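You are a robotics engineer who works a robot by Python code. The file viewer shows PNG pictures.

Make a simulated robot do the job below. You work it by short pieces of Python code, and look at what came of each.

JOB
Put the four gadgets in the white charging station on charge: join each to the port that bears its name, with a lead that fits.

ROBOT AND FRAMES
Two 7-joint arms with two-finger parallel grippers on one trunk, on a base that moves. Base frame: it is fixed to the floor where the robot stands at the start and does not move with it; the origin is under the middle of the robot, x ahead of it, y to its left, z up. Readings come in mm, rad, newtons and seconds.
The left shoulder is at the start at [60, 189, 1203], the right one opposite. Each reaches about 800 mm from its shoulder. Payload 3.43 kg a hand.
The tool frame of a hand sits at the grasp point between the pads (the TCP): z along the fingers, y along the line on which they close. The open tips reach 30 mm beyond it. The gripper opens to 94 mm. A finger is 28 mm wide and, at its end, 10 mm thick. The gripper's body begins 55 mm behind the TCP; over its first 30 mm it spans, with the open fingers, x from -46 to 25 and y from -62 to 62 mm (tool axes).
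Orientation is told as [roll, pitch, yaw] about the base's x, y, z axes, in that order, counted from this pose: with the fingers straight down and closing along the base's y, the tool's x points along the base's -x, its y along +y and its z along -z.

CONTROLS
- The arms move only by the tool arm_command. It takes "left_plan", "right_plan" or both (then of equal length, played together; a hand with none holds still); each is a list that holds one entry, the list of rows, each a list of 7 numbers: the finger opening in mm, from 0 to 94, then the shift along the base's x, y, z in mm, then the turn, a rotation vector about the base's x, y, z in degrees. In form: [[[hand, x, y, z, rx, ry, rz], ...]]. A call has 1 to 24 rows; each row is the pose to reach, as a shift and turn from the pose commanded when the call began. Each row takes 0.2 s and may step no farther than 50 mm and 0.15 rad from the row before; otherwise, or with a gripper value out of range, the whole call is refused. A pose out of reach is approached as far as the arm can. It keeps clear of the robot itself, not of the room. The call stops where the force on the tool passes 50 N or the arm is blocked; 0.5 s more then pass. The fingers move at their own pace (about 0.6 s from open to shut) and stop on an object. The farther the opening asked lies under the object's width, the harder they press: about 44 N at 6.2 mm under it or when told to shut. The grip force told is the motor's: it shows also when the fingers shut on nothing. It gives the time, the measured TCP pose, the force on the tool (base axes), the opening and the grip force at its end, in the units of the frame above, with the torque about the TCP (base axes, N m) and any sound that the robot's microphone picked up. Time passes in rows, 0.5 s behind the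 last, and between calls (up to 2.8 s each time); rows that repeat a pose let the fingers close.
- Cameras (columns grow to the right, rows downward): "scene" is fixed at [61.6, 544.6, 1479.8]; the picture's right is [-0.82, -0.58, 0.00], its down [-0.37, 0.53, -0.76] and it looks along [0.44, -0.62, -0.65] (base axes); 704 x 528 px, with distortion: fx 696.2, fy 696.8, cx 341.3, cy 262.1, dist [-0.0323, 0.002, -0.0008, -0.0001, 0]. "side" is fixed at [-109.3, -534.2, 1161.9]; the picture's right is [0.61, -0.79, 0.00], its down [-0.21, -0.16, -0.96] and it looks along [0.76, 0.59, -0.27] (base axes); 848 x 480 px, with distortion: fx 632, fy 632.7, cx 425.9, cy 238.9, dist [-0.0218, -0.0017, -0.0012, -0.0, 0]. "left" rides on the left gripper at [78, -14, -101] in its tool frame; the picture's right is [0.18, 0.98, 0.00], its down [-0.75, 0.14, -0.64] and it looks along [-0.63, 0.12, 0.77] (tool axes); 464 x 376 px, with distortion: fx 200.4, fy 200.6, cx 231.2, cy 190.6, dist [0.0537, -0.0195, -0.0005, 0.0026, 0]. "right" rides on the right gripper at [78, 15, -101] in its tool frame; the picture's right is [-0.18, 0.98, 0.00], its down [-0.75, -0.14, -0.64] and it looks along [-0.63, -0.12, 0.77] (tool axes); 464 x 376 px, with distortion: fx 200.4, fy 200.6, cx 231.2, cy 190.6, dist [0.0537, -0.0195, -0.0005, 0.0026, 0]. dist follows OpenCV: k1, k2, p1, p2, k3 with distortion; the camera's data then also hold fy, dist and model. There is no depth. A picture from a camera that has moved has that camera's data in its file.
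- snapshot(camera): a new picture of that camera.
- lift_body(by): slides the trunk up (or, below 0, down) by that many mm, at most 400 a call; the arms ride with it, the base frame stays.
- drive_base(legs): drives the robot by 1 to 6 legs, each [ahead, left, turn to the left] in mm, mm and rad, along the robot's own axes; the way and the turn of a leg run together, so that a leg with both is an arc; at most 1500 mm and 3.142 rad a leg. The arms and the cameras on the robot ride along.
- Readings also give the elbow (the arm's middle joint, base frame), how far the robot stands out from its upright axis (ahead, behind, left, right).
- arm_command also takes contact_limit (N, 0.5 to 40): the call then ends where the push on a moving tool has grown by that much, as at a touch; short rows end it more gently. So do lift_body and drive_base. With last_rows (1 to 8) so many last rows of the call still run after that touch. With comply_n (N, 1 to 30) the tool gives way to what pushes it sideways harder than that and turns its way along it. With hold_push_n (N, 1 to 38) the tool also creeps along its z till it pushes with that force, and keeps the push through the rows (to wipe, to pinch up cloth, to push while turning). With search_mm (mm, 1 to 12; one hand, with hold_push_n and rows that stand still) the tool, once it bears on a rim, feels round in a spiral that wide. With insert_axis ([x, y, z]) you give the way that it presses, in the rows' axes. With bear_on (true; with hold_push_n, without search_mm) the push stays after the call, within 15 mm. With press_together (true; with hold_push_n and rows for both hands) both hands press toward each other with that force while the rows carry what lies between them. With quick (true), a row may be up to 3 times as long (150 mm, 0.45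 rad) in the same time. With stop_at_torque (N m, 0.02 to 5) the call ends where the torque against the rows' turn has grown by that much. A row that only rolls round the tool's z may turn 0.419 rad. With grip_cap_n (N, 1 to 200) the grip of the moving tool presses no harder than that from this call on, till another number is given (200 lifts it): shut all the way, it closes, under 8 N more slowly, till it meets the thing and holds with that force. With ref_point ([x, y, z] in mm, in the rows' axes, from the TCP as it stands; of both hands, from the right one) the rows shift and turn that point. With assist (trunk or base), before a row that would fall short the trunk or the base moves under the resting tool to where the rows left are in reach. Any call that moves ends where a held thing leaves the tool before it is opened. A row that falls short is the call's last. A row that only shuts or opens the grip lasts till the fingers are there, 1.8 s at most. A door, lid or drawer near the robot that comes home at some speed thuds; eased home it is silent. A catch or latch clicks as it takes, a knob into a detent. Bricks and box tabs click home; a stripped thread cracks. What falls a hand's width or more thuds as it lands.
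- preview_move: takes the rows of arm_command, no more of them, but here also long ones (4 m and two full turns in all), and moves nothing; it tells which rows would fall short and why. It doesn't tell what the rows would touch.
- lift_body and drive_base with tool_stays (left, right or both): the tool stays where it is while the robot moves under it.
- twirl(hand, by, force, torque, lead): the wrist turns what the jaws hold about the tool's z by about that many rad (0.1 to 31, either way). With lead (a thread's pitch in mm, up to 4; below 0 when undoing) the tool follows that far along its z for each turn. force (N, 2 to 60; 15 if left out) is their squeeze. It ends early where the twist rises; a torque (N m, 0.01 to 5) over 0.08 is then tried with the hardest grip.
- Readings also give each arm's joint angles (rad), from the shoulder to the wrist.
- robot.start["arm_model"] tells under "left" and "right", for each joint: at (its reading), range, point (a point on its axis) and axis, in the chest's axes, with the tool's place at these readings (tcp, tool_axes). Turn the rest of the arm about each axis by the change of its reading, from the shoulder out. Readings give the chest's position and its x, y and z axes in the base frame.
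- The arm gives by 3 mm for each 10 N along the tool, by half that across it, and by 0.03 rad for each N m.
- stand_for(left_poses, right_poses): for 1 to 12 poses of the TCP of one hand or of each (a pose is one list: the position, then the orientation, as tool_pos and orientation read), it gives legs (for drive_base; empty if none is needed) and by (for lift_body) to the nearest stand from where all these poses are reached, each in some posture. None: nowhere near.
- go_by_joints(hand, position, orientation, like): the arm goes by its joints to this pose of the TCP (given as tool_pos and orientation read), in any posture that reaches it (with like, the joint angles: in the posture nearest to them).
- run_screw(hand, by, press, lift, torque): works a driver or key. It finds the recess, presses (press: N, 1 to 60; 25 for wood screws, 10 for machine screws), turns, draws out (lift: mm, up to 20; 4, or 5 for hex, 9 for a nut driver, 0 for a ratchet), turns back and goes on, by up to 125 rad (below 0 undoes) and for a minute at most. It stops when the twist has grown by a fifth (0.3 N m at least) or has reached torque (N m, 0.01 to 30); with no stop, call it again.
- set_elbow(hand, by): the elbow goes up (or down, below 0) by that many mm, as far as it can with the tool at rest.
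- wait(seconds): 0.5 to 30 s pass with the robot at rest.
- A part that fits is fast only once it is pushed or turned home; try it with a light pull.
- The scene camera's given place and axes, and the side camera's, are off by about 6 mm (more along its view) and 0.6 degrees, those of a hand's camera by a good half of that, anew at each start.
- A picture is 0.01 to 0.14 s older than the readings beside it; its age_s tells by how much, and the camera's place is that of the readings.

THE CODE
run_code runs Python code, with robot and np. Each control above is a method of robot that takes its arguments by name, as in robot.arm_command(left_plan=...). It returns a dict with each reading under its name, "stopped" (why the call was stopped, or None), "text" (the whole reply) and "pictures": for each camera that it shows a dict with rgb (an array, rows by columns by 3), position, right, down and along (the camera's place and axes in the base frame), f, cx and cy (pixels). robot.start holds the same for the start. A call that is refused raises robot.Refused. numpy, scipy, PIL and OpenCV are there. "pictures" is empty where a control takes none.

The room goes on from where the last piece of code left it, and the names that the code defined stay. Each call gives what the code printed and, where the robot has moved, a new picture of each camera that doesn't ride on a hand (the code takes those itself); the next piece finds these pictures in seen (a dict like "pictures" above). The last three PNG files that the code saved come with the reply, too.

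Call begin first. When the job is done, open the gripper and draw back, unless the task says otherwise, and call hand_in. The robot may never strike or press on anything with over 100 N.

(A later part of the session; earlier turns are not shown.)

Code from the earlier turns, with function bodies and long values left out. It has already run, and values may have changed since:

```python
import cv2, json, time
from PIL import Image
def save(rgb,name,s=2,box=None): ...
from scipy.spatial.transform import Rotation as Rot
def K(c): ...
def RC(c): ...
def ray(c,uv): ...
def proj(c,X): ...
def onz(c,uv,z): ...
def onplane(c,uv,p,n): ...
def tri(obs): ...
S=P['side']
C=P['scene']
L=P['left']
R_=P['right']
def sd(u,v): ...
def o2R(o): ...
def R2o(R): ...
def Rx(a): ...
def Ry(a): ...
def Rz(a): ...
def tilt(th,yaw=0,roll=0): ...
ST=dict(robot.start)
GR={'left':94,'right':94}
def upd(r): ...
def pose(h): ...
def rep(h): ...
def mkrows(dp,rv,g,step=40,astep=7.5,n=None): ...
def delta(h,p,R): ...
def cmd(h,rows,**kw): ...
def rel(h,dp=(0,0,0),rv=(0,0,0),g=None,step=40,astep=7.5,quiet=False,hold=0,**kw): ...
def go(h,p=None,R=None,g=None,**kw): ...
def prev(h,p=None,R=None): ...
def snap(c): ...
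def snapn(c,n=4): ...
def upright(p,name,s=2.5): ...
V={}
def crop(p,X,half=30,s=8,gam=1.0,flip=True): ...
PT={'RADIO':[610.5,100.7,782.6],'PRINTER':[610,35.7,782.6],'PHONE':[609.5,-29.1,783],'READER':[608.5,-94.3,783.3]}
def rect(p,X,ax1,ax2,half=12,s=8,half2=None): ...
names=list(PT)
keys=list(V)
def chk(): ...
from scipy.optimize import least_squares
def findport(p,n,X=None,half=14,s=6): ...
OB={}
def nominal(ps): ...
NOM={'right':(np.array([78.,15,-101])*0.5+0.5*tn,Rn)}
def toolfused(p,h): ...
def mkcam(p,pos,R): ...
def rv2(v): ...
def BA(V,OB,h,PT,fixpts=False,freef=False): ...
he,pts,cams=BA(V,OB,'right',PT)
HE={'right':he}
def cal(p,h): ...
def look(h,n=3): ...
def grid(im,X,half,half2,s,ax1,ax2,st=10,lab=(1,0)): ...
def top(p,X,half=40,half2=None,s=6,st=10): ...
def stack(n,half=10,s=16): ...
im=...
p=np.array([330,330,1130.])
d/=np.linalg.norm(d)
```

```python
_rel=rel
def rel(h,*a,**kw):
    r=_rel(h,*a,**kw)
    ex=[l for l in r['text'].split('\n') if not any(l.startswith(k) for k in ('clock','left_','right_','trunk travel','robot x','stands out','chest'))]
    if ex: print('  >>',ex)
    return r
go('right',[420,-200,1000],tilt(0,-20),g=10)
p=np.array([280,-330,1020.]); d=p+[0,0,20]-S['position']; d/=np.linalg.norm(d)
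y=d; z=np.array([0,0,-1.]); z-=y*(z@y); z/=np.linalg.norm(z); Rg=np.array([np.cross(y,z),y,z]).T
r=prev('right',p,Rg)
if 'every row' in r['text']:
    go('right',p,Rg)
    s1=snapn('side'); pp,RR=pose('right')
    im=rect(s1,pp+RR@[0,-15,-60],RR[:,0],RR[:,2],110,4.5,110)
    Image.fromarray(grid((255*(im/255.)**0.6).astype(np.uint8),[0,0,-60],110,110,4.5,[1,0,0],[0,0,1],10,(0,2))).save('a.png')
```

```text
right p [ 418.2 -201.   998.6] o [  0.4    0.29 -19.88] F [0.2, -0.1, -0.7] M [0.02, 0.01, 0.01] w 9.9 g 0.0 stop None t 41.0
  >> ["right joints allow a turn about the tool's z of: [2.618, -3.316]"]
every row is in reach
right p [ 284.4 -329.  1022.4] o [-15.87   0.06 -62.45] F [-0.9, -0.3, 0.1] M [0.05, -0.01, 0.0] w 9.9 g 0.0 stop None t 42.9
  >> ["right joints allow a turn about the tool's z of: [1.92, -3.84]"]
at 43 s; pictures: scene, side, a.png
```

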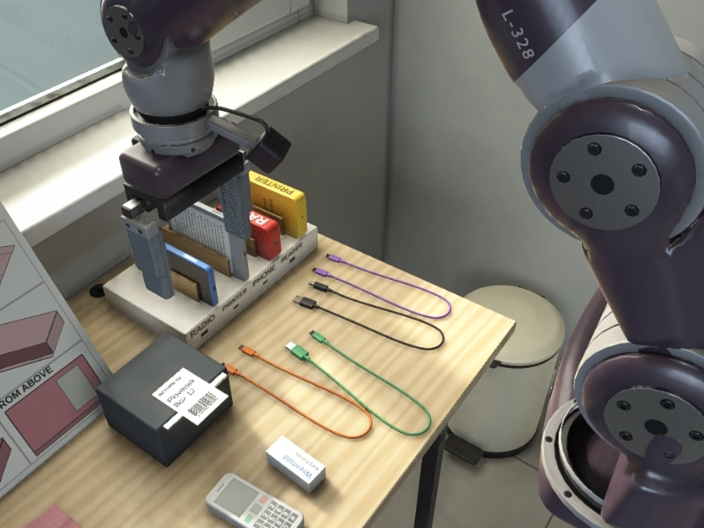

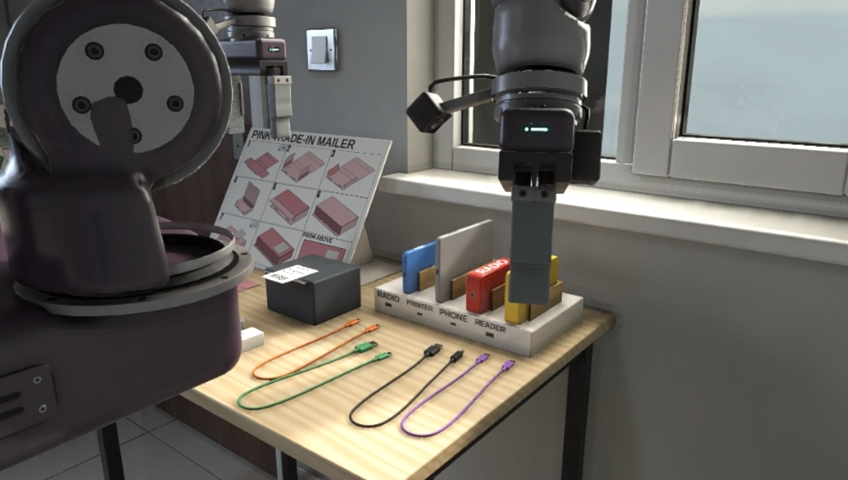

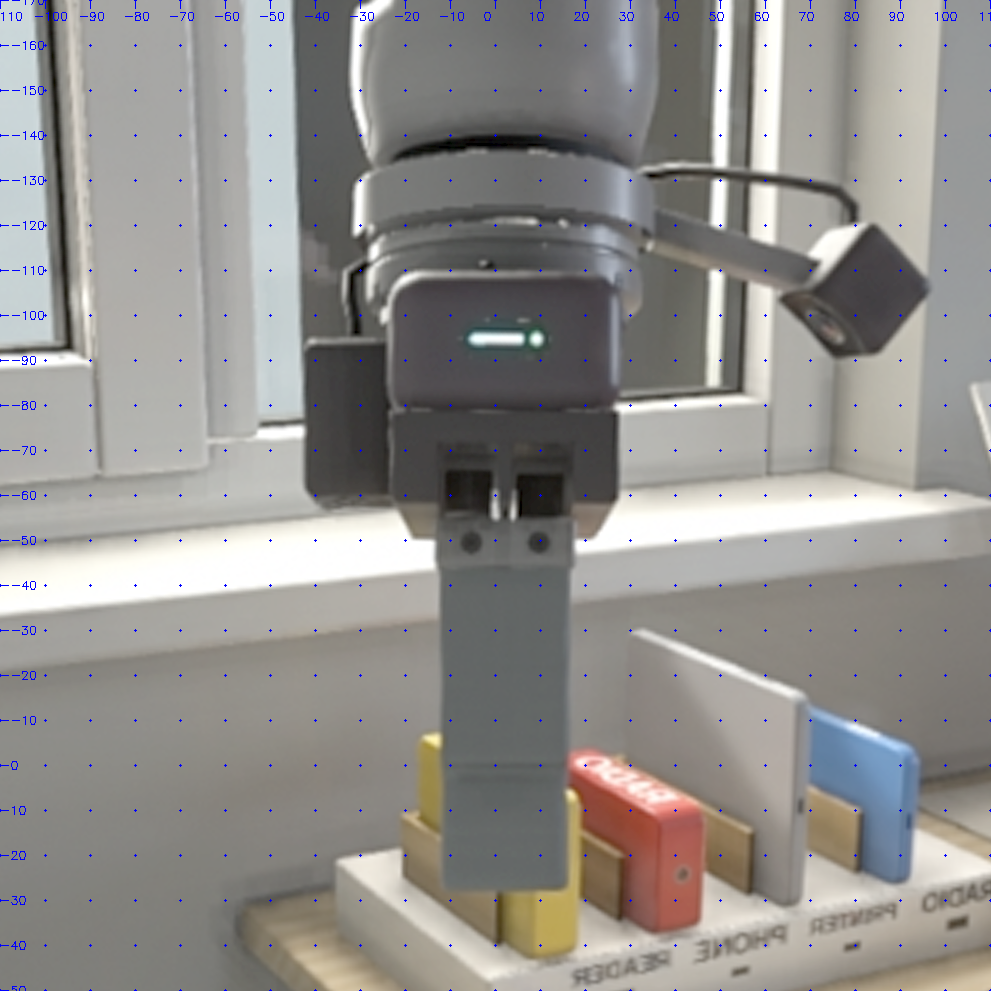

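```python
rel('right',[0,0,0],Rg[:,2]*-90)
r=rel('right',[0,0,0],Rg[:,2]*-0.01)
s2=snapn('side'); pp,RR=pose('right'); print(RR[:,0]@d)
im=rect(s2,pp+RR@[0,0,-60],RR[:,1],RR[:,2],110,4.5,110)
Image.fromarray(grid((255*(im/255.)**0.5).astype(np.uint8),[0,0,-60],110,110,4.5,[0,1,0],[0,0,1],10,(1,2))).save('a.png')
save((255*(C['rgb']/255.)**0.6).astype(np.uint8),'b.png',3,(80,50,330,320))
```

```text
right p [ 282.7 -331.9 1022.8] o [-0.11 15.47 27.39] F [1.1, 0.2, -0.5] M [0.01, -0.03, -0.03] w 9.9 g 0.1 stop None t 45.6
  >> ["right joints allow a turn about the tool's z of: [3.491, -2.269]"]
right p [ 282.6 -331.8 1022.8] o [-0.17 15.47 27.27] F [0.4, -0.2, 0.2] M [0.0, -0.02, -0.01] w 9.9 g 0.1 stop None t 45.8
  >> ["right joints allow a turn about the tool's z of: [3.491, -2.269]"]
-0.9999766028218385
at 46 s; pictures: scene, side, a.png, b.png
```

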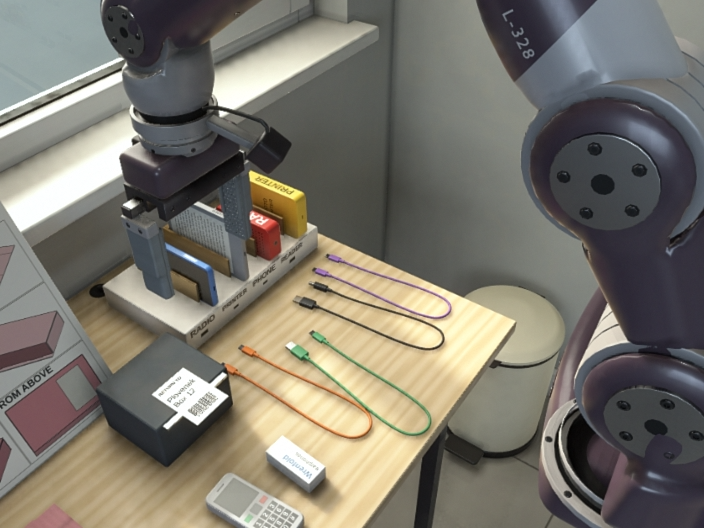

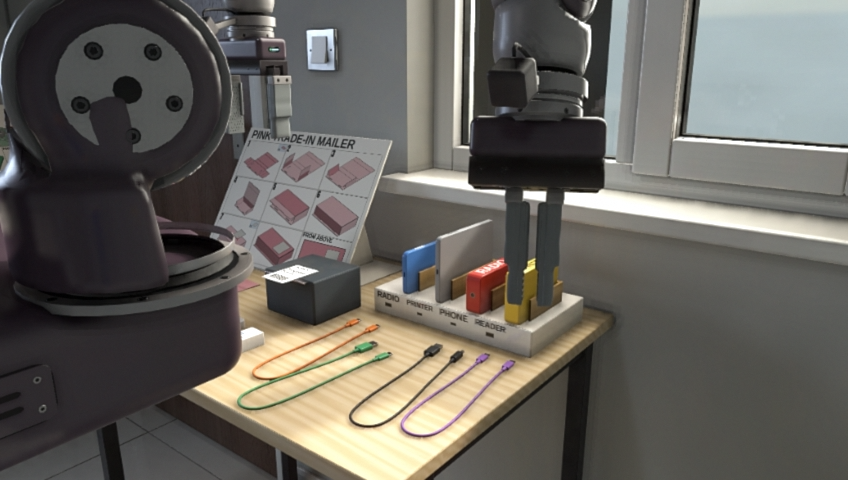

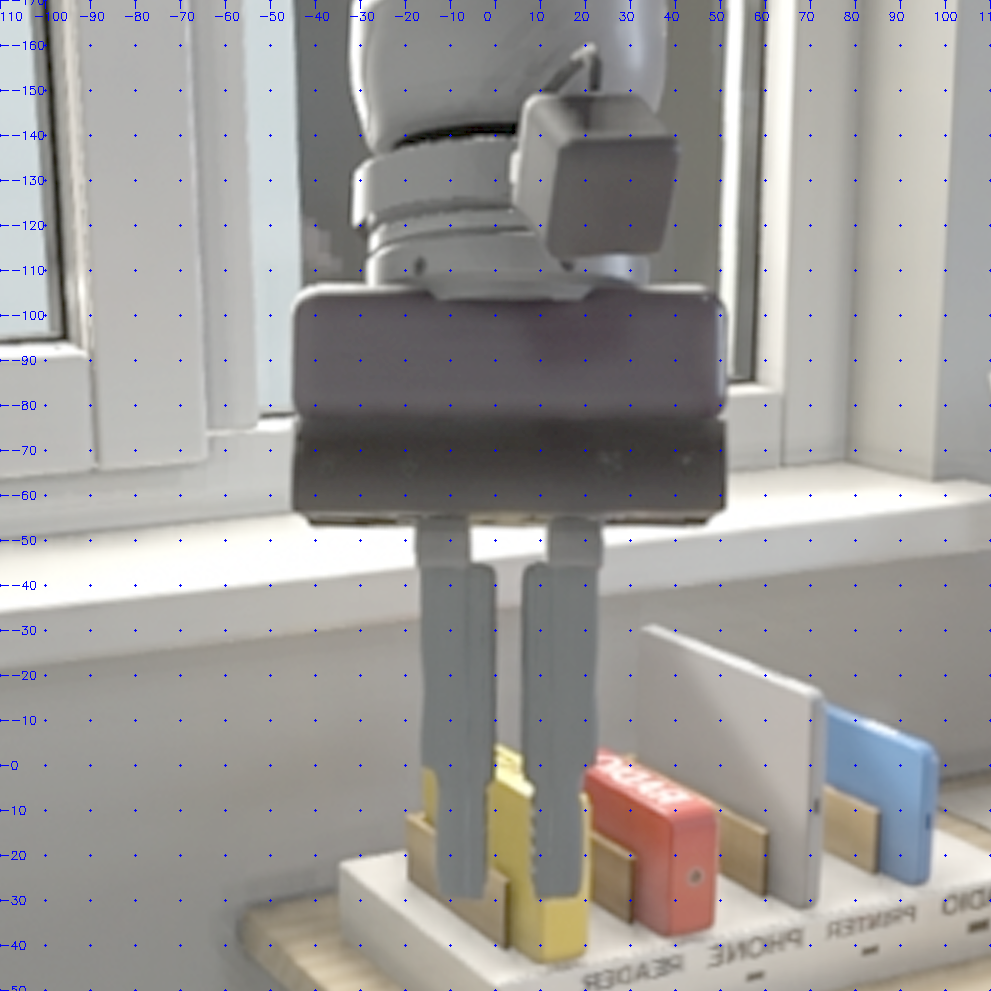

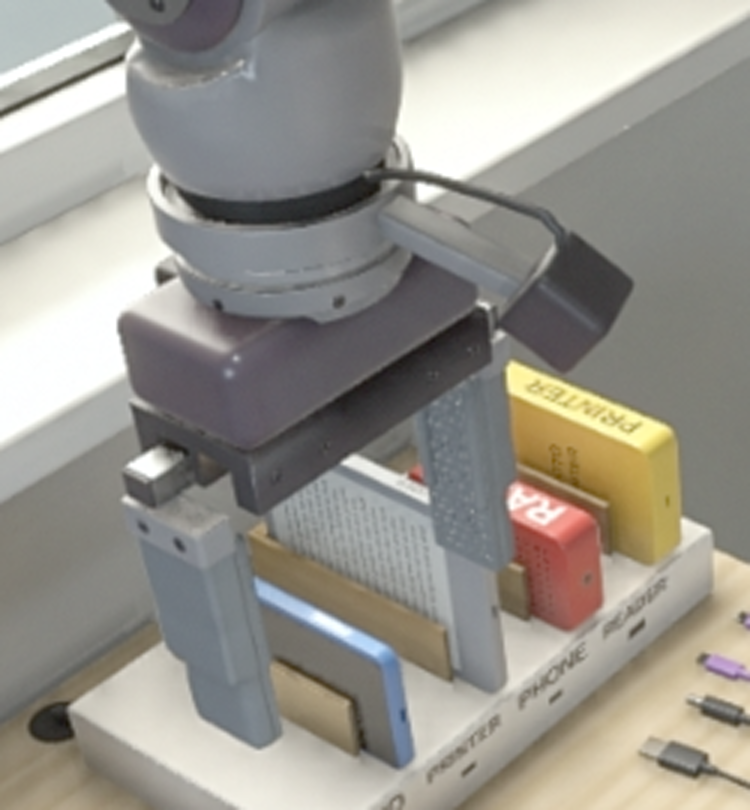

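```python
_rel2=_rel
def rel(h,*a,**kw):
    r=_rel2(h,*a,**kw)
    ex=[l for l in r['text'].split('\n') if not any(l.startswith(k) for k in ('clock','left_','right_','trunk travel','robot x','stands out','chest','right joints allow','left joints allow'))]
    if ex: print('  >>',ex)
    return r
rel('right',[0,0,0],Rg[:,2]*180,astep=15)
s3=snapn('side'); pp,RR=pose('right'); print(RR[:,0]@d)
im=rect(s3,pp+RR@[-40,0,-60],RR[:,1],RR[:,2],110,4.5,110)
Image.fromarray(grid((255*(im/255.)**0.45).astype(np.uint8),[0,0,-60],110,110,4.5,[0,1,0],[0,0,1],10,(1,2))).save('a.png')
rel('right',[0,0,0],Rg[:,2]*-90,astep=15)
```

```text
right p [ 283.4 -329.7 1023.2] o [  -0.17  -15.7  -152.81] F [-0.3, 0.5, -0.3] M [0.0, 0.0, 0.05] w 9.9 g 0.1 stop None t 48.6
0.9999604606650254
right p [ 282.8 -329.8 1021.9] o [-15.64   0.06 -62.28] F [-0.2, -0.2, -0.1] M [0.0, 0.0, 0.03] w 9.9 g 0.0 stop None t 50.2
at 50 s; pictures: scene, side, a.png
```

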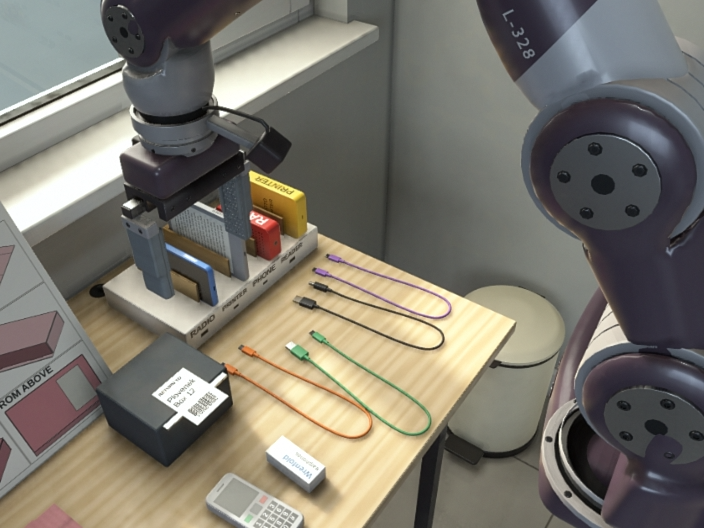

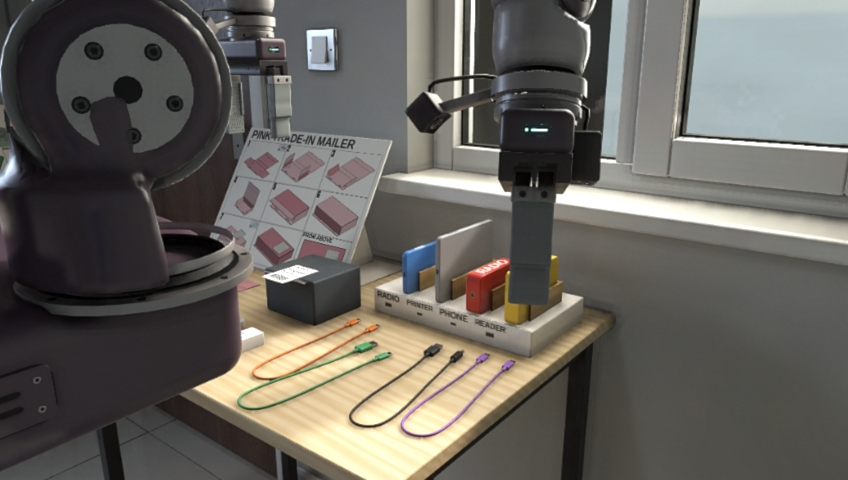

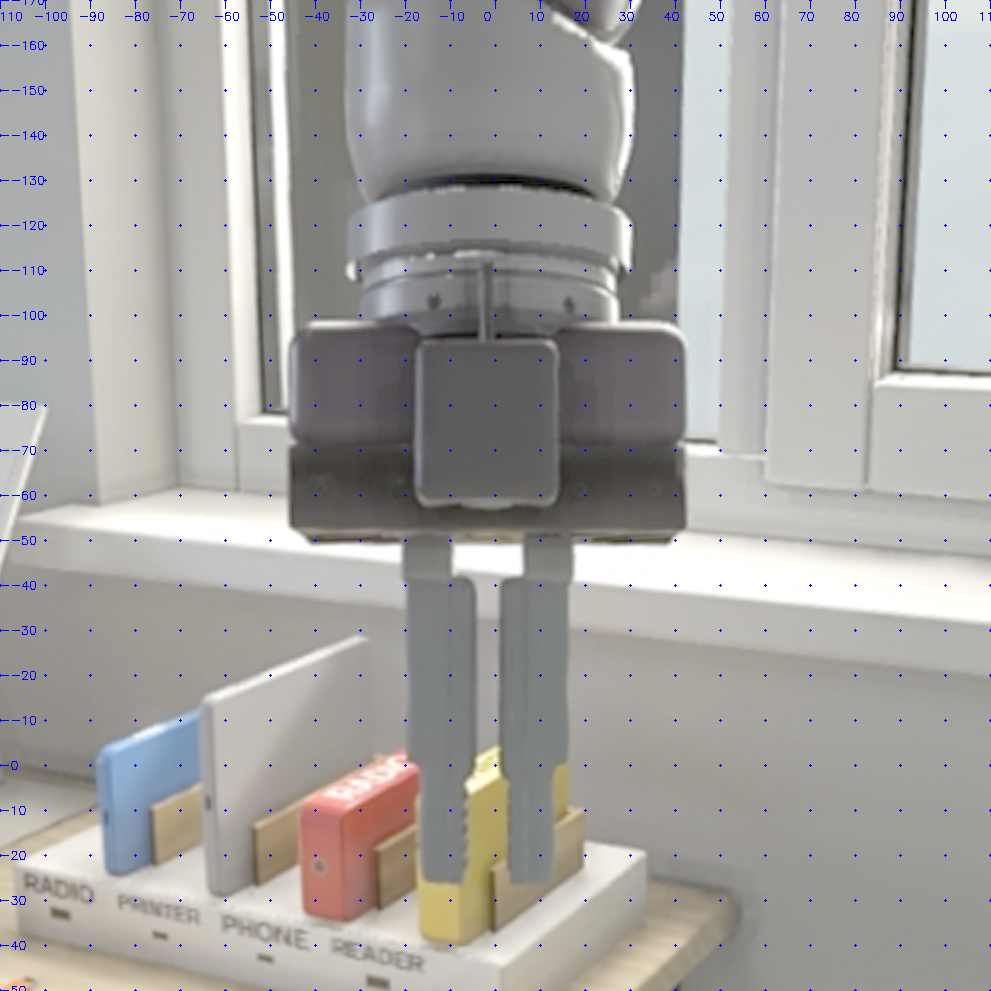

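```python
go('right',[330,-300,1000],tilt(0,-20))
go('left',[480,100,1000],tilt(10))
VL={}
views=[([500,40,920],(10,0,0)),([540,30,870],(22,-15,0)),([540,-30,865],(20,-30,0)),([535,30,870],(25,-10,-25)),([490,30,880],(38,-15,0)),([540,-20,870],(15,5,0)),([540,10,870],(15,25,0)),([530,0,885],(15,0,20)),([550,40,860],(12,0,0))]
for i,(p,o) in enumerate(views):
    go('left',p,tilt(*o),step=30,astep=6)
    VL['l%d'%i]=snapn('left',3)
ims=[VL['l%d'%i]['rgb'][::-1,::-1] for i in range(9)]
Image.fromarray(np.vstack([np.hstack(ims[0:3]),np.hstack(ims[3:6]),np.hstack(ims[6:])])).save('a.png')
go('left',[540,40,980],tilt(5))
go('left',[660,40,985],tilt(0))
tp=snapn('left'); upright(tp,'b.png',3)
go('left',[480,60,985],tilt(5))
```

```text
right p [ 328.6 -300.  1000.4] o [ -0.34  -0.17 -20.34] F [-0.8, -0.5, -0.1] M [0.02, 0.01, 0.0] w 9.9 g 0.2 stop None t 52.0
left p [480.2  98.7 996.4] o [ 0.34 -9.63  0.17] F [0.1, 0.2, 0.8] M [0.02, 0.03, 0.0] w 93.9 g 0.0 stop None t 53.3
left p [499.9  40.9 924. ] o [ -0.23 -10.49  -0.06] F [0.1, 0.4, 0.7] M [0.0, -0.02, -0.02] w 93.9 g 0.0 stop None t 55.3
left p [538.7  31.4 869.8] o [  0.   -21.6  -15.07] F [0.5, -0.4, 0.3] M [0.03, 0.01, 0.0] w 93.9 g 0.2 stop None t 56.5
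left p [539.  -30.3 864.9] o [  0.   -20.11 -30.08] F [0.8, -0.2, -0.8] M [0.03, 0.01, -0.03] w 93.9 g 0.1 stop None t 57.6
left p [537.4  29.3 870.6] o [-27.22 -22.63   1.09] F [0.5, -0.1, -0.1] M [-0.01, 0.04, 0.01] w 93.9 g 0.0 stop None t 59.2
left p [499.1  31.7 878.2] o [ -6.13 -35.47 -10.89] F [-1.3, 0.2, -0.7] M [-0.02, 0.0, 0.0] w 93.9 g 0.0 stop None t 60.6
  >> ['left hand out of reach, approached as far as the arm can: row 5 (row 5: joint 3 at its end (1 is at the shoulder); short by 10.0 mm and 0.087 rad)']
left p [540.6 -19.3 870.1] o [  0.34 -14.9    4.93] F [0.1, 0.1, 1.3] M [-0.01, 0.0, 0.02] w 93.9 g 0.0 stop None t 62.1
left p [540.9   9.  871.6] o [ -0.29 -14.84  25.27] F [0.9, 0.1, 0.8] M [-0.03, 0.02, 0.0] w 93.9 g 0.0 stop None t 63.2
left p [529.   -0.4 883.3] o [ 20.68 -14.27  -5.61] F [0.3, 0.5, 0.0] M [-0.03, -0.02, 0.01] w 93.9 g 0.0 stop None t 64.9
left p [547.   35.3 862.5] o [  2.18 -12.49  -0.46] F [0.2, 0.3, -0.6] M [-0.01, 0.0, -0.01] w 93.9 g 0.1 stop None t 66.1
  >> ['left hand out of reach, approached as far as the arm can: row 4 (row 4: joint 5 at its end (1 is at the shoulder); short by 5.0 mm and 0.035 rad)']
left p [547.3  36.3 867.7] o [  1.78 -12.15  -0.46] F [-0.1, 0.6, -0.6] M [0.02, 0.03, 0.03] w 93.9 g 0.0 stop None t 66.9
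  >> ['left hand out of reach, approached as far as the arm can: row 1 (row 1: joint 5 at its end (1 is at the shoulder); short by 37.0 mm and 0.035 rad)']
left p [547.1  36.4 868.7] o [  1.78 -12.15  -0.46] F [0.5, -0.7, 0.6] M [0.03, -0.02, -0.01] w 93.9 g 0.1 stop None t 67.2
  >> ['left hand out of reach, approached as far as the arm can: row 1 (row 1: joint 5 at its end (1 is at the shoulder); short by 31.0 mm and 0.035 rad)']
left p [546.8  36.5 868.8] o [  1.78 -12.15  -0.46] F [-0.2, 0.3, 0.1] M [0.0, 0.01, 0.04] w 93.9 g 0.0 stop None t 67.5
  >> ['left hand out of reach, approached as far as the arm can: row 1 (row 1: joint 5 at its end (1 is at the shoulder); short by 35.0 mm and 0.035 rad)']
at 68 s; pictures: scene, side, a.png, b.png
```

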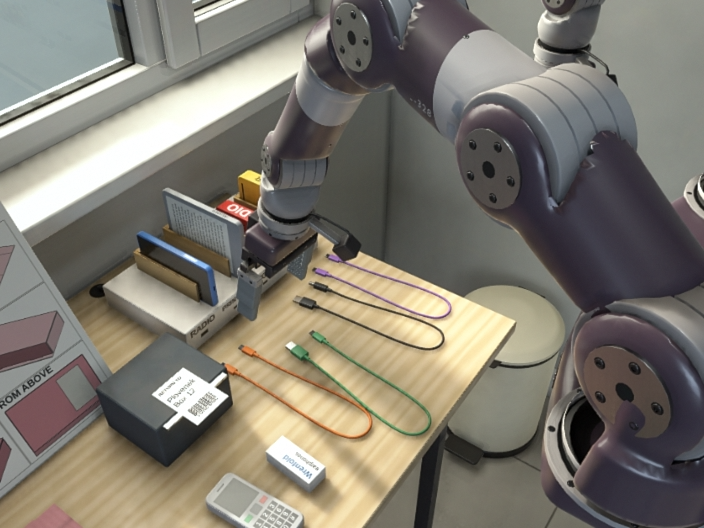

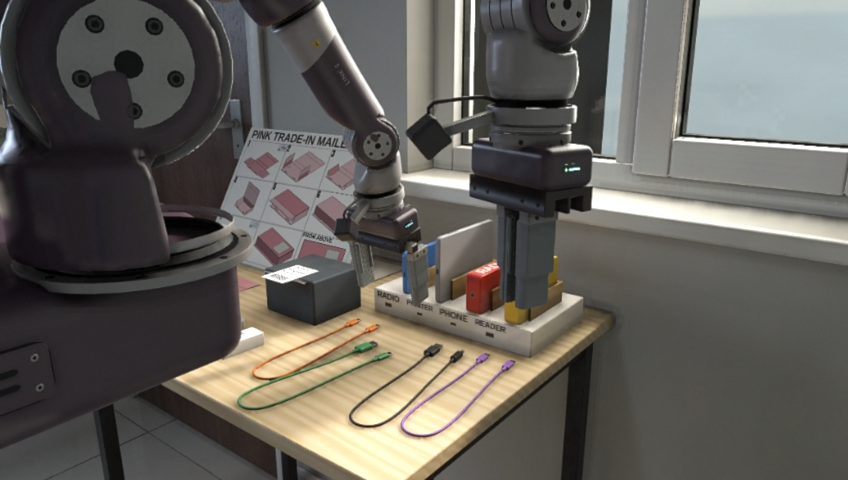

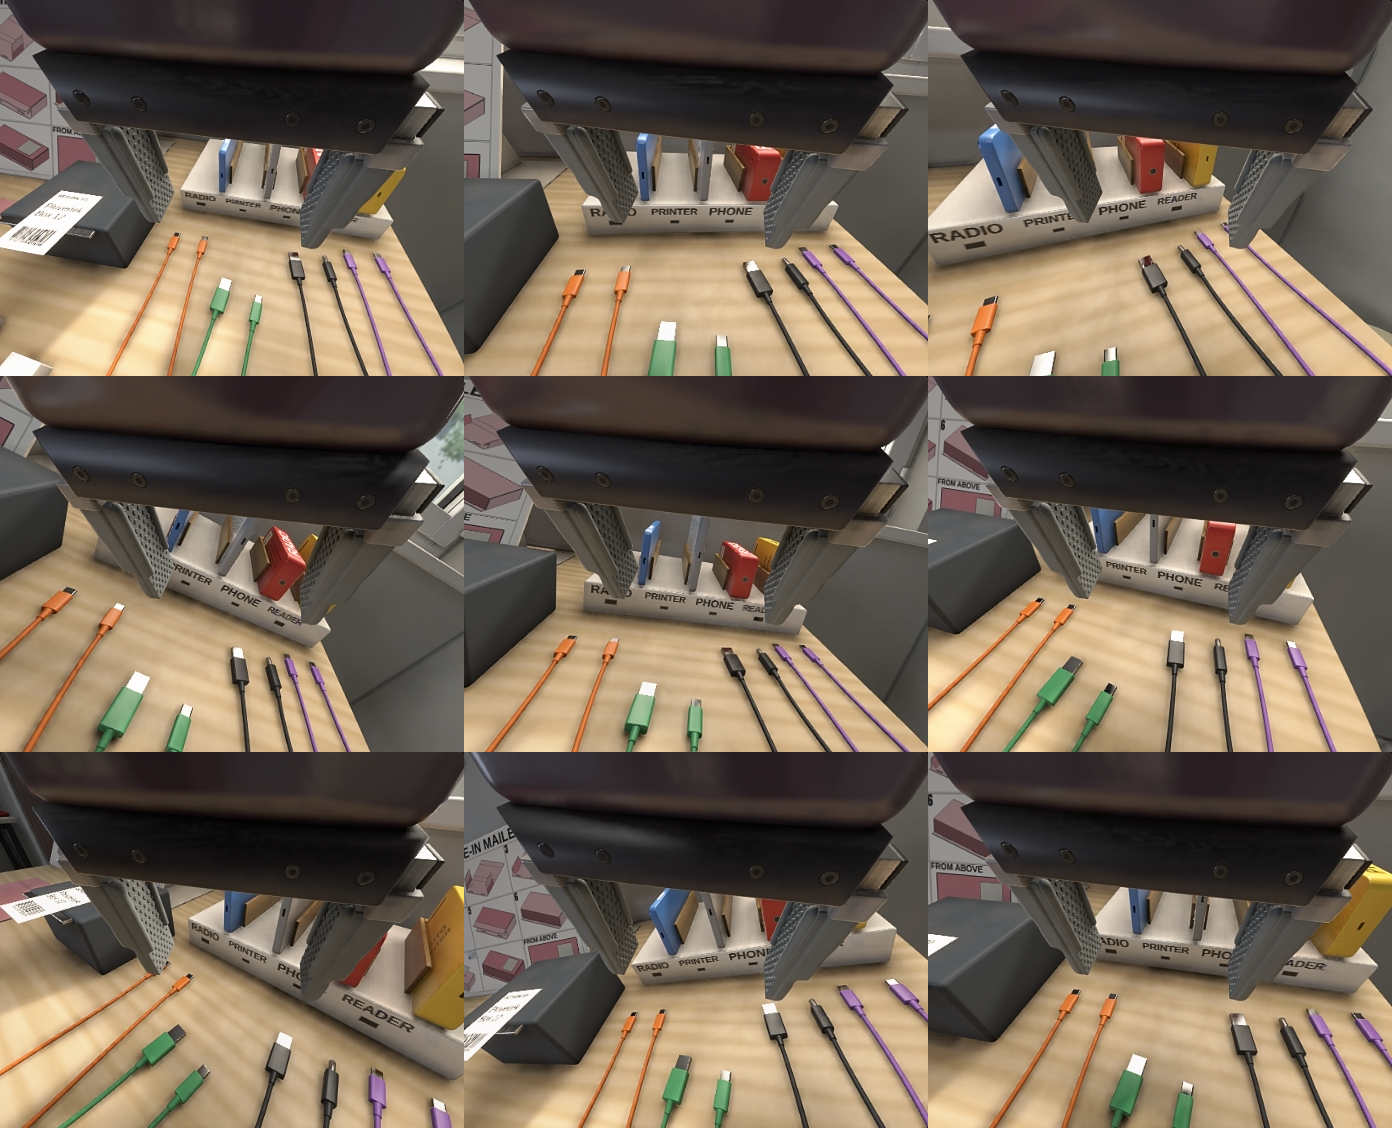

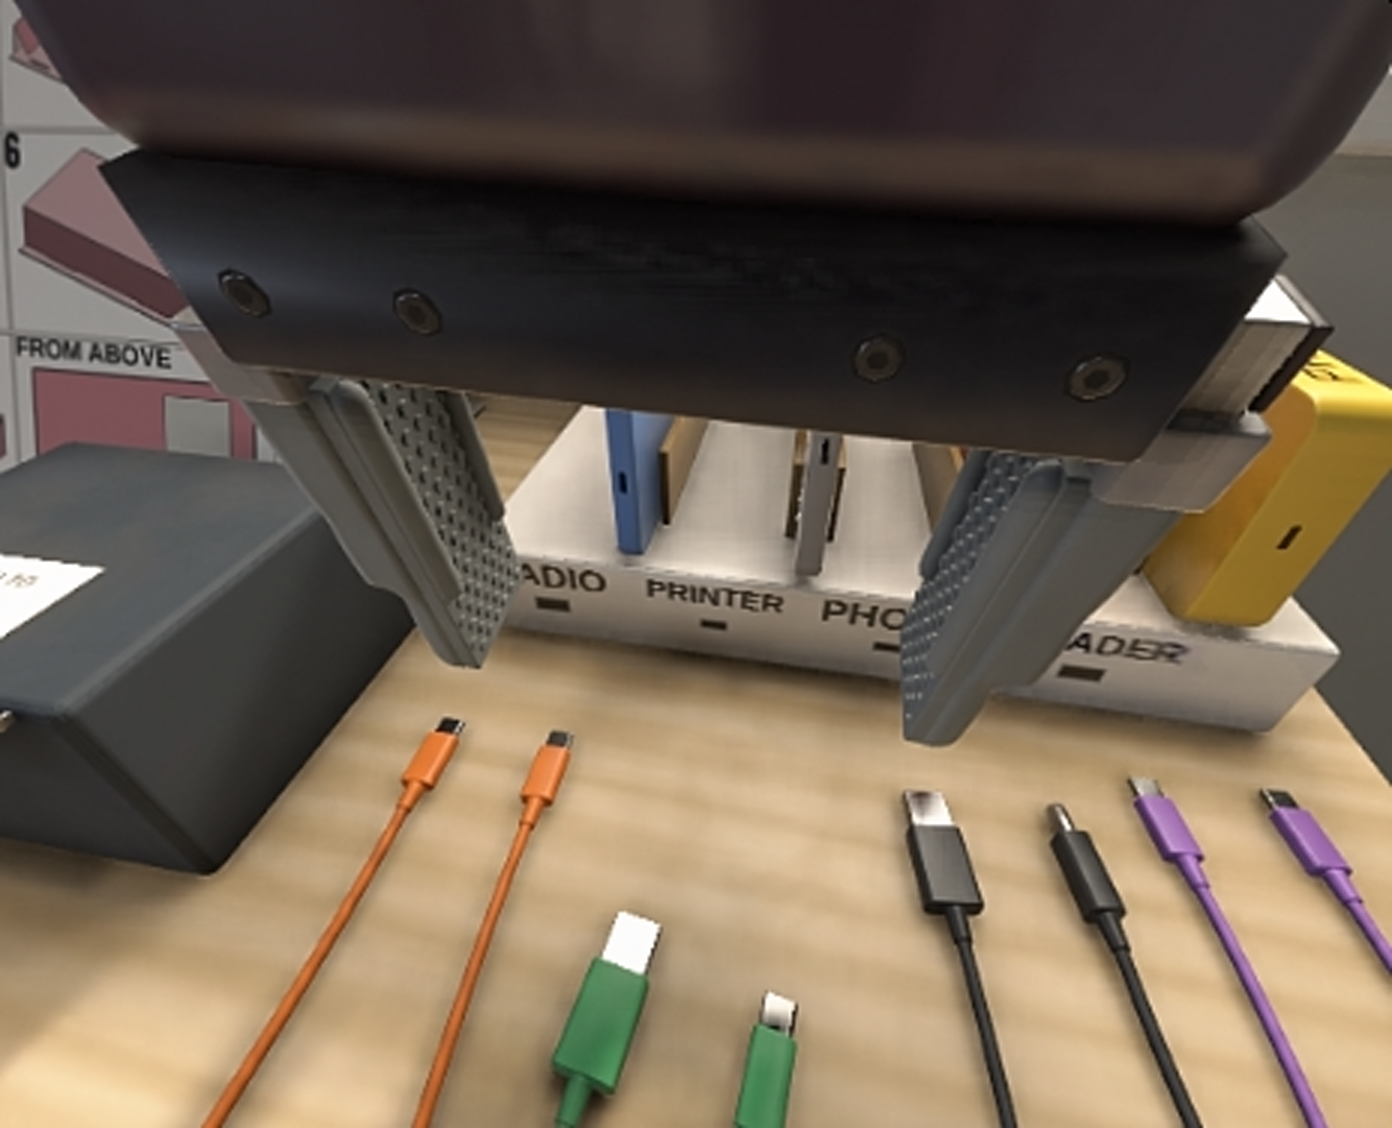

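```python
class Short(Exception): pass
def extra(r): return [l for l in r['text'].split('\n') if not any(l.startswith(k) for k in ('clock','left_','right_','trunk travel','robot x','stands out','chest','right joints allow','left joints allow'))]
def rel(h,dp=(0,0,0),rv=(0,0,0),g=None,step=40,astep=7.0,quiet=False,hold=0,ok=False,**kw):
    g=GR[h] if g is None else g
    dp=np.array(dp,float);rv=np.array(rv,float)
    n=max(1,int(np.ceil(max(np.linalg.norm(dp)/step,np.linalg.norm(rv)/astep))))
    k=int(np.ceil((n+hold)/24))
    for i in range(k):
        rows=mkrows(dp/k,rv/k,g,step,astep)
        if i==k-1: rows=(rows+[rows[-1]]*hold)[:24]
        r=cmd(h,rows,**kw); ex=extra(r)
        bad=r['stopped'] or any('out of reach' in l for l in ex)
        if bad: break
    if not quiet or bad: rep(h)
    if ex: print('  >>',ex)
    if bad and not ok: raise Short(str(r['stopped'])+str(ex))
    return r
print(ST['left_joint angles'],ST['right_joint angles'])
r=upd(robot.lift_body(by=200)); print(extra(r)); rep('left'); rep('right')
prev('left',pose('left')[0]+[-80,80,0],None)
```

```text
[-0.344, 1.028, 0.124, 1.424, 2.876, -0.387, -2.566] [0.386, 0.15, 0.435, 2.105, -0.014, 0.447, -0.016]
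[]
left p [ 547.9   35.9 1066.7] o [  1.78 -12.15  -0.46] F [-0.1, -0.1, -0.1] M [-0.01, 0.02, -0.01] w 93.9 g 0.0 stop None t 70.5
right p [ 331.4 -300.6 1198.6] o [ -0.34  -0.11 -20.45] F [-0.2, 0.1, -0.2] M [-0.03, 0.02, 0.03] w 9.9 g 0.2 stop None t 70.5
every row is in reach
at 70 s; pictures: scene, side
```

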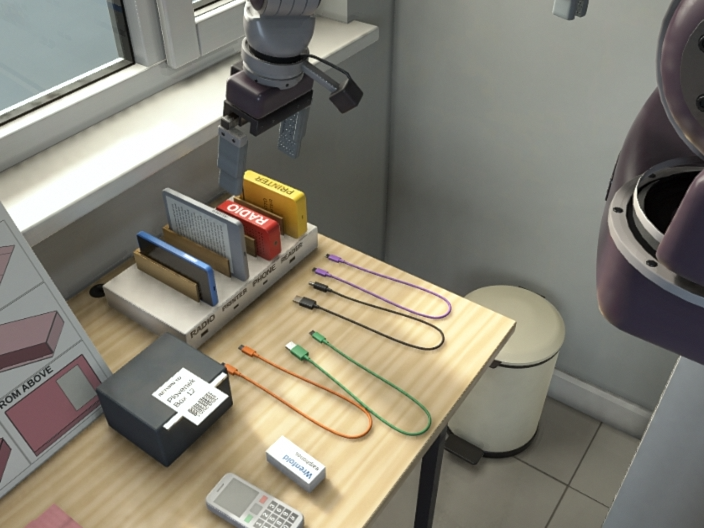

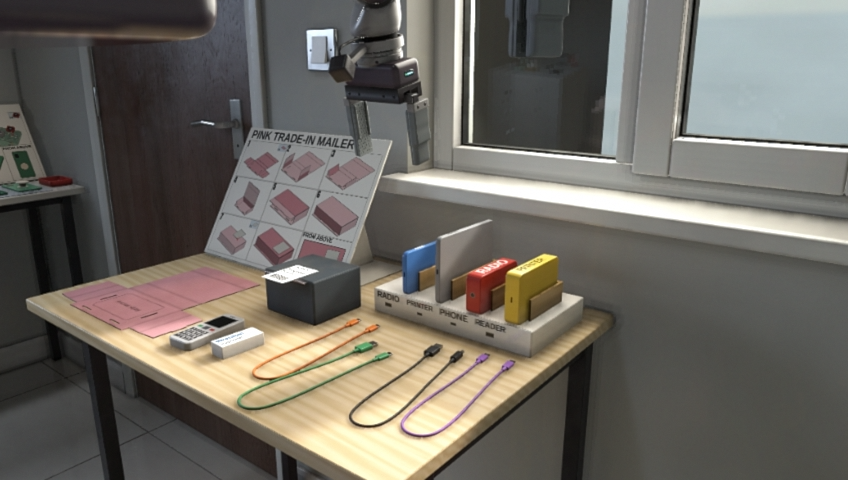

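```python
S0=seen['side'];C0=seen['scene']
r=upd(robot.go_by_joints(hand='left',position=[460,160,1100],orientation=[0,0,0],like=[0,0.4,0.6,1.5,0,0.6,0])); print(extra(r)); rep('left'); print(ST['left_joint angles'])
AM=robot.start['arm_model']
def fk(h,q,chest=None,allp=False):
    m=AM[h]; T=np.eye(4); pts=[]
    for i in range(7):
        a=np.array(m['axis'][i]); a=a/np.linalg.norm(a); p=np.array(m['point'][i])
        pts.append(T[:3,:3]@p+T[:3,3])
        R=Rot.from_rotvec(a*(q[i]-m['at'][i])).as_matrix(); Ti=np.eye(4); Ti[:3,:3]=R; Ti[:3,3]=p-R@p; T=T@Ti
    c=np.array(ST['chest position']) if chest is None else np.array(chest)
    p=T[:3,:3]@np.array(m['tcp'])+T[:3,3]+c; R=T[:3,:3]@np.array(m['tool_axes']).T
    return (p,R,np.array(pts)+c) if allp else (p,R)
def ik(h,p,R,cz=None,q0=None,w=0.5):
    ch=np.array(ST['chest position'],float)
    if cz is not None: ch[2]=cz
    q0=np.array([0,0.4,0.8,1.3,0,0.5,0]) if q0 is None else np.array(q0,float); rg=np.array(AM[h]['range'])
    def f(q):
        pp,RR=fk(h,q,ch); return np.concatenate([pp-p,300*Rot.from_matrix(RR@R.T).as_rotvec(),w*(q-q0)[1:4]])
    s=least_squares(f,np.clip(q0,rg[:,0]+.02,rg[:,1]-.02),bounds=(rg[:,0],rg[:,1])); return s.x,np.linalg.norm(s.fun[:6])
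print(fk('left',ST['left_joint angles'])[0],fk('right',ST['right_joint angles'])[0])
for cz in [1200,1150,1100,1050,1000]:
    print(cz)
    for p,th in [([605,-90,806],9),([605,108,806],9),([500,48,790],9),([590,75,860],30),([590,-123,860],30)]:
        print('  ',p,th,*ik('right',np.array(p),tilt(th),cz))
```

```text
[]
left p [ 460.6  160.  1101.6] o [-0.11 -0.11  0.17] F [1.3, -0.4, 0.7] M [0.01, 0.06, -0.03] w 93.9 g 0.0 stop None t 74.0
[-0.07, 0.564, 0.564, 1.531, 0.003, 0.48, 0.072]
[ 459.54  160.99 1103.14] [ 329.22 -298.91 1202.32]
1200
   [605, -90, 806] 9 [-0.19  1.36  0.37  0.63 -0.05  0.63  0.23] 0.0038845884366551626
   [605, 108, 806] 9 [-0.52  1.89 -0.21  0.34 -0.09  0.95  0.57] 24.378776495089618
   [500, 48, 790] 9 [-0.53  1.16  0.59  0.82 -0.18  0.44  0.69] 0.001998506715615076
   [590, 75, 860] 30 [-0.55  1.13  0.52  0.78 -0.82  0.37  1.28] 0.00216786774399402
   [590, -123, 860] 30 [-0.15  0.86  0.76  1.05  1.07 -0.09 -0.93] 0.000830832859124418
1150
   [605, -90, 806] 9 [-0.19  1.17  0.45  0.72 -0.05  0.65  0.23] 0.0027746300866208
   [605, 108, 806] 9 [-0.52  1.74 -0.21  0.49 -0.09  0.96  0.57] 14.12073669259185
   [500, 48, 790] 9 [-0.53  0.98  0.64  0.91 -0.17  0.48  0.67] 0.0014496299347937782
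   [590, 75, 860] 30 [-0.55  0.97  0.57  0.85 -0.74  0.4   1.19] 0.0016611143254620165
   [590, -123, 860] 30 [-0.15  0.7   0.78  1.13 -1.31  0.08  1.45] 0.0005406235765857805
1100
   [605, -90, 806] 9 [-0.19  1.01  0.5   0.78 -0.05  0.7   0.22] 0.0021765811595934087
   [605, 108, 806] 9 [-0.52  1.59 -0.21  0.65 -0.09  0.96  0.57] 10.542871796276645
   [500, 48, 790] 9 [-0.53  0.83  0.67  0.98 -0.15  0.53  0.65] 0.0010764510448976318
   [590, 75, 860] 30 [-0.55  0.84  0.58  0.9  -0.65  0.45  1.09] 0.0013399590998530793
   [590, -123, 860] 30 [-0.15  0.56  0.78  1.19 -0.65  0.13  0.78] 0.0003183203806640757
1050
   [605, -90, 806] 9 [-0.19  0.89  0.51  0.82 -0.04  0.77  0.22] 0.0018255689445961158
   [605, 108, 806] 9 [-0.52  1.44 -0.21  0.79 -0.09  0.96  0.57] 12.517429351163369
   [500, 48, 790] 9 [-0.53  0.69  0.68  1.03 -0.14  0.6   0.63] 0.0008130436331363964
   [590, 75, 860] 30 [-0.55  0.73  0.58  0.93 -0.56  0.52  0.99] 0.001142159615938963
   [590, -123, 860] 30 [-0.15  0.44  0.76  1.23 -0.37  0.21  0.49] 0.00015650889089331206
1000
   [605, -90, 806] 9 [-0.19  0.79  0.5   0.84 -0.04  0.86  0.21] 0.0016368733194168804
   [605, 108, 806] 9 [-0.52  1.31 -0.21  0.91 -0.09  0.96  0.57] 19.02599674367147
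   [500, 48, 790] 9 [-0.53  0.58  0.67  1.06 -0.12  0.69  0.61] 0.000633637797904828
   [590, 75, 860] 30 [-0.55  0.64  0.56  0.94 -0.48  0.6   0.9 ] 0.0010461990672316736
   [590, -123, 860] 30 [-0.15  0.35  0.73  1.24 -0.25  0.32  0.37] 6.668565535044343e-05
at 74 s; pictures: scene, side
```

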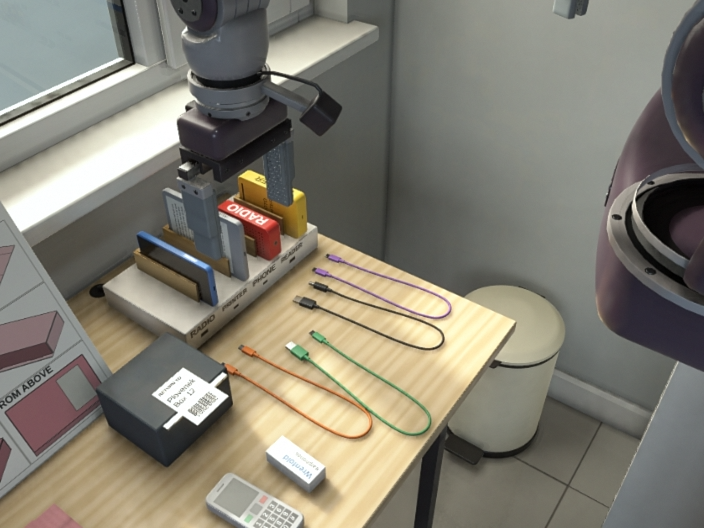

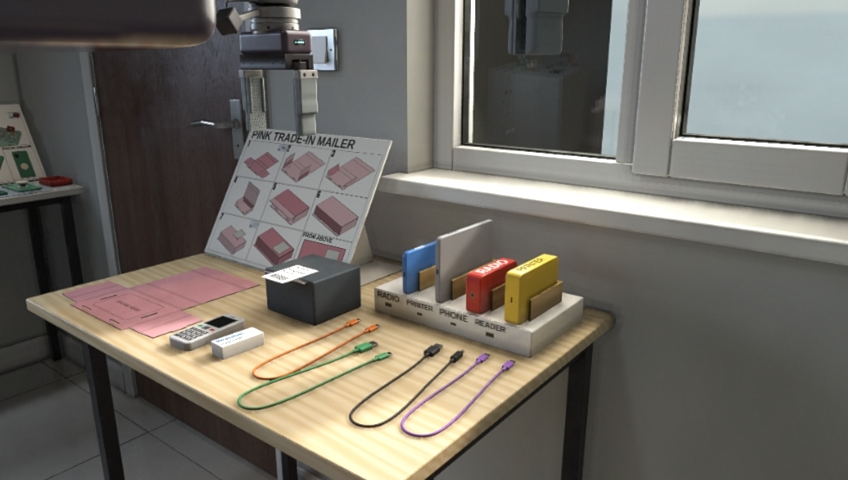

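```python
tnl,Rnl=nominal(list(VL.values())); print(tnl)
NOM['left']=(np.array([78.,-14.5,-101])*0.6+0.4*tnl,Rnl)
OBL={}
for k in VL:
    for n in names:
        uv,sc=findport(VL[k],n,half=18)
        if sc>0.92: OBL[k,n]=uv
print(len(OBL))
heL,ptsL,camsL=BA(VL,OBL,'left',PT)
for (k,n),uv in list(OBL.items()):
    e=np.linalg.norm(proj(camsL[k],ptsL[n])-uv)
    if e>0.25: print('drop',k,n,e); OBL.pop((k,n))
heL,ptsL,camsL=BA(VL,OBL,'left',PT)
for n in names: print(n,ptsL[n],ptsL[n]-PT[n])
print(heL[0],he[0])
HE['left']=heL
go('left',[600,40,1090],tilt(0))
go('left',[690,30,1000],tilt(0))
tp=look('left'); upright(tp,'b.png',3)
Image.fromarray(np.hstack([rect(tp,[690,75,875],[0,-1,0],[-1,0,0],25,6,60),rect(tp,[690,9,909],[0,-1,0],[-1,0,0],25,6,60)]).transpose(1,0,2)[:,::-1].copy()).save('a.png')
go('left',[560,100,1090],tilt(0))
```

```text
[  77.65  -14.59 -101.57]
51
he [-4.24  1.38  5.07 -0.26  0.02  0.05  0.  ] sd [1.08 0.94 1.4  0.18 0.21 0.22 0.  ] rms px 0.0500381386169832 pose dev [0.22 0.22 0.29 0.05 0.04 0.03]
he [-4.24  1.38  5.07 -0.26  0.02  0.05  0.  ] sd [1.08 0.94 1.4  0.18 0.21 0.22 0.  ] rms px 0.0500381386169832 pose dev [0.22 0.22 0.29 0.05 0.04 0.03]
RADIO [624.48 109.65 779.49] [ 0.04  1.14 -0.37]
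PRINTER [624.38  43.34 779.96] [-0.03  0.93  0.35]
PHONE [624.22 -22.83 780.45] [-0.34  0.88  1.14]
READER [624.38 -89.23 780.63] [-0.18  0.69  1.68]
phone [626.58  76.7  839.29] [-0.07  1.42  0.45]
reader [626.86  10.58 857.43] [0.12 1.4  0.74]
radio [626.01 -55.63 834.96] [-0.47  1.36  1.55]
printer [ 625.41 -120.92  844.32] [-1.18  2.17  3.11]
[ 73.62 -13.16 -96.16] [ 75.57  16.39 -98.86]
left p [ 597.4   40.  1086. ] o [ 0.29  0.4  -0.11] F [-2.0, 0.7, -1.8] M [-0.01, -0.11, -0.01] w 93.9 g 0.0 stop None t 75.7
left p [ 597.1   40.4 1086. ] o [ 0.11  0.23 -0.23] F [-0.4, 0.2, -0.6] M [0.05, 0.0, 0.0] w 93.9 g 0.0 stop None t 77.0
  >> ['left hand out of reach, approached as far as the arm can: row 1 (row 1: joint 6 at its end (1 is at the shoulder); short by 30.0 mm and 0.0 rad)']
Traceback (most recent call last):
  File "code21", line 19, in <module>
    go('left',[690,30,1000],tilt(0))
    ~~^^^^^^^^^^^^^^^^^^^^^^^^^^^^^^
  File "code3", line 42, in go
    dp,rv=delta(h,p,R); return rel(h,dp,rv,g,**kw)
                               ~~~^^^^^^^^^^^^^^^^
  File "code19", line 17, in rel
    if bad and not ok: raise Short(str(r['stopped'])+str(ex))
                       ^^^^^^^^^^^^^^^^^^^^^^^^^^^^^^^^^^^^^^
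Short: None['left hand out of reach, approached as far as the arm can: row 1 (row 1: joint 6 at its end (1 is at the shoulder); short by 30.0 mm and 0.0 rad)']
at 77 s; pictures: scene, side
```

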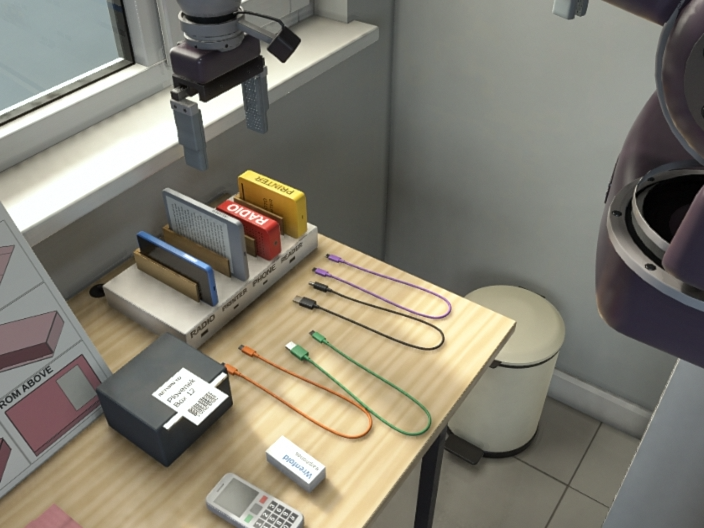

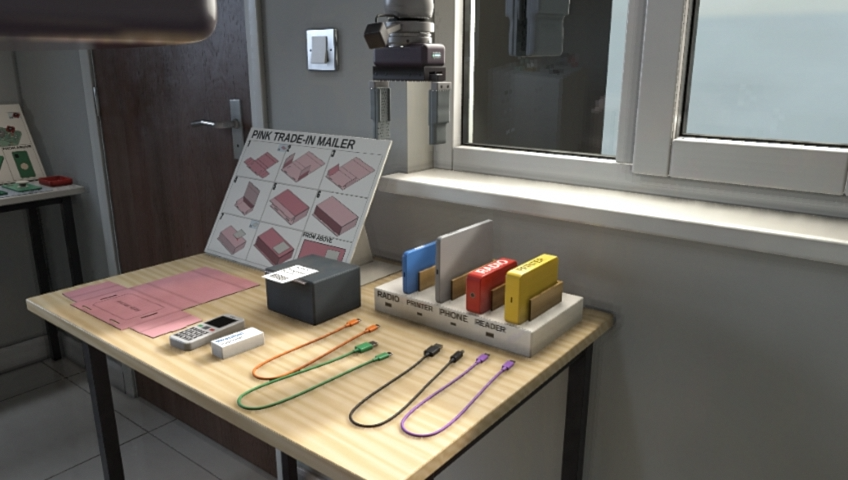

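```python
go('left',[590,40,1080],tilt(20))
r=prev('left',[680,40,970],tilt(20))
if 'every row' in r['text']:
    go('left',[680,40,970],tilt(20))
tp=look('left'); upright(tp,'b.png',3)
Image.fromarray(np.hstack([rect(tp,[690,75,875],[0,-1,0],[-1,0,0],25,7,70),rect(tp,[690,9,909],[0,-1,0],[-1,0,0],25,7,70)]).transpose(1,0,2)[:,::-1].copy()).save('a.png')
go('left',[590,40,1080],tilt(20))
```

```text
left p [ 589.7   41.3 1079.8] o [ -0.06 -20.4   -0.06] F [0.4, -0.3, 0.5] M [0.02, 0.03, 0.02] w 93.9 g 0.0 stop None t 77.9
left hand would fall short: row 4 (row 4: the arm is stretched; short by 10.0 mm and 0.0 rad; the last pose is in reach with the trunk moved by -50.0 mm; with assist the robot looks for a place from which the rows are in reach)
left p [ 590.6   40.3 1080.7] o [  0.06 -19.54  -0.06] F [-0.5, 0.5, 0.2] M [0.0, -0.02, 0.04] w 93.9 g 0.1 stop None t 78.6
at 79 s; pictures: scene, side, b.png, a.png
```

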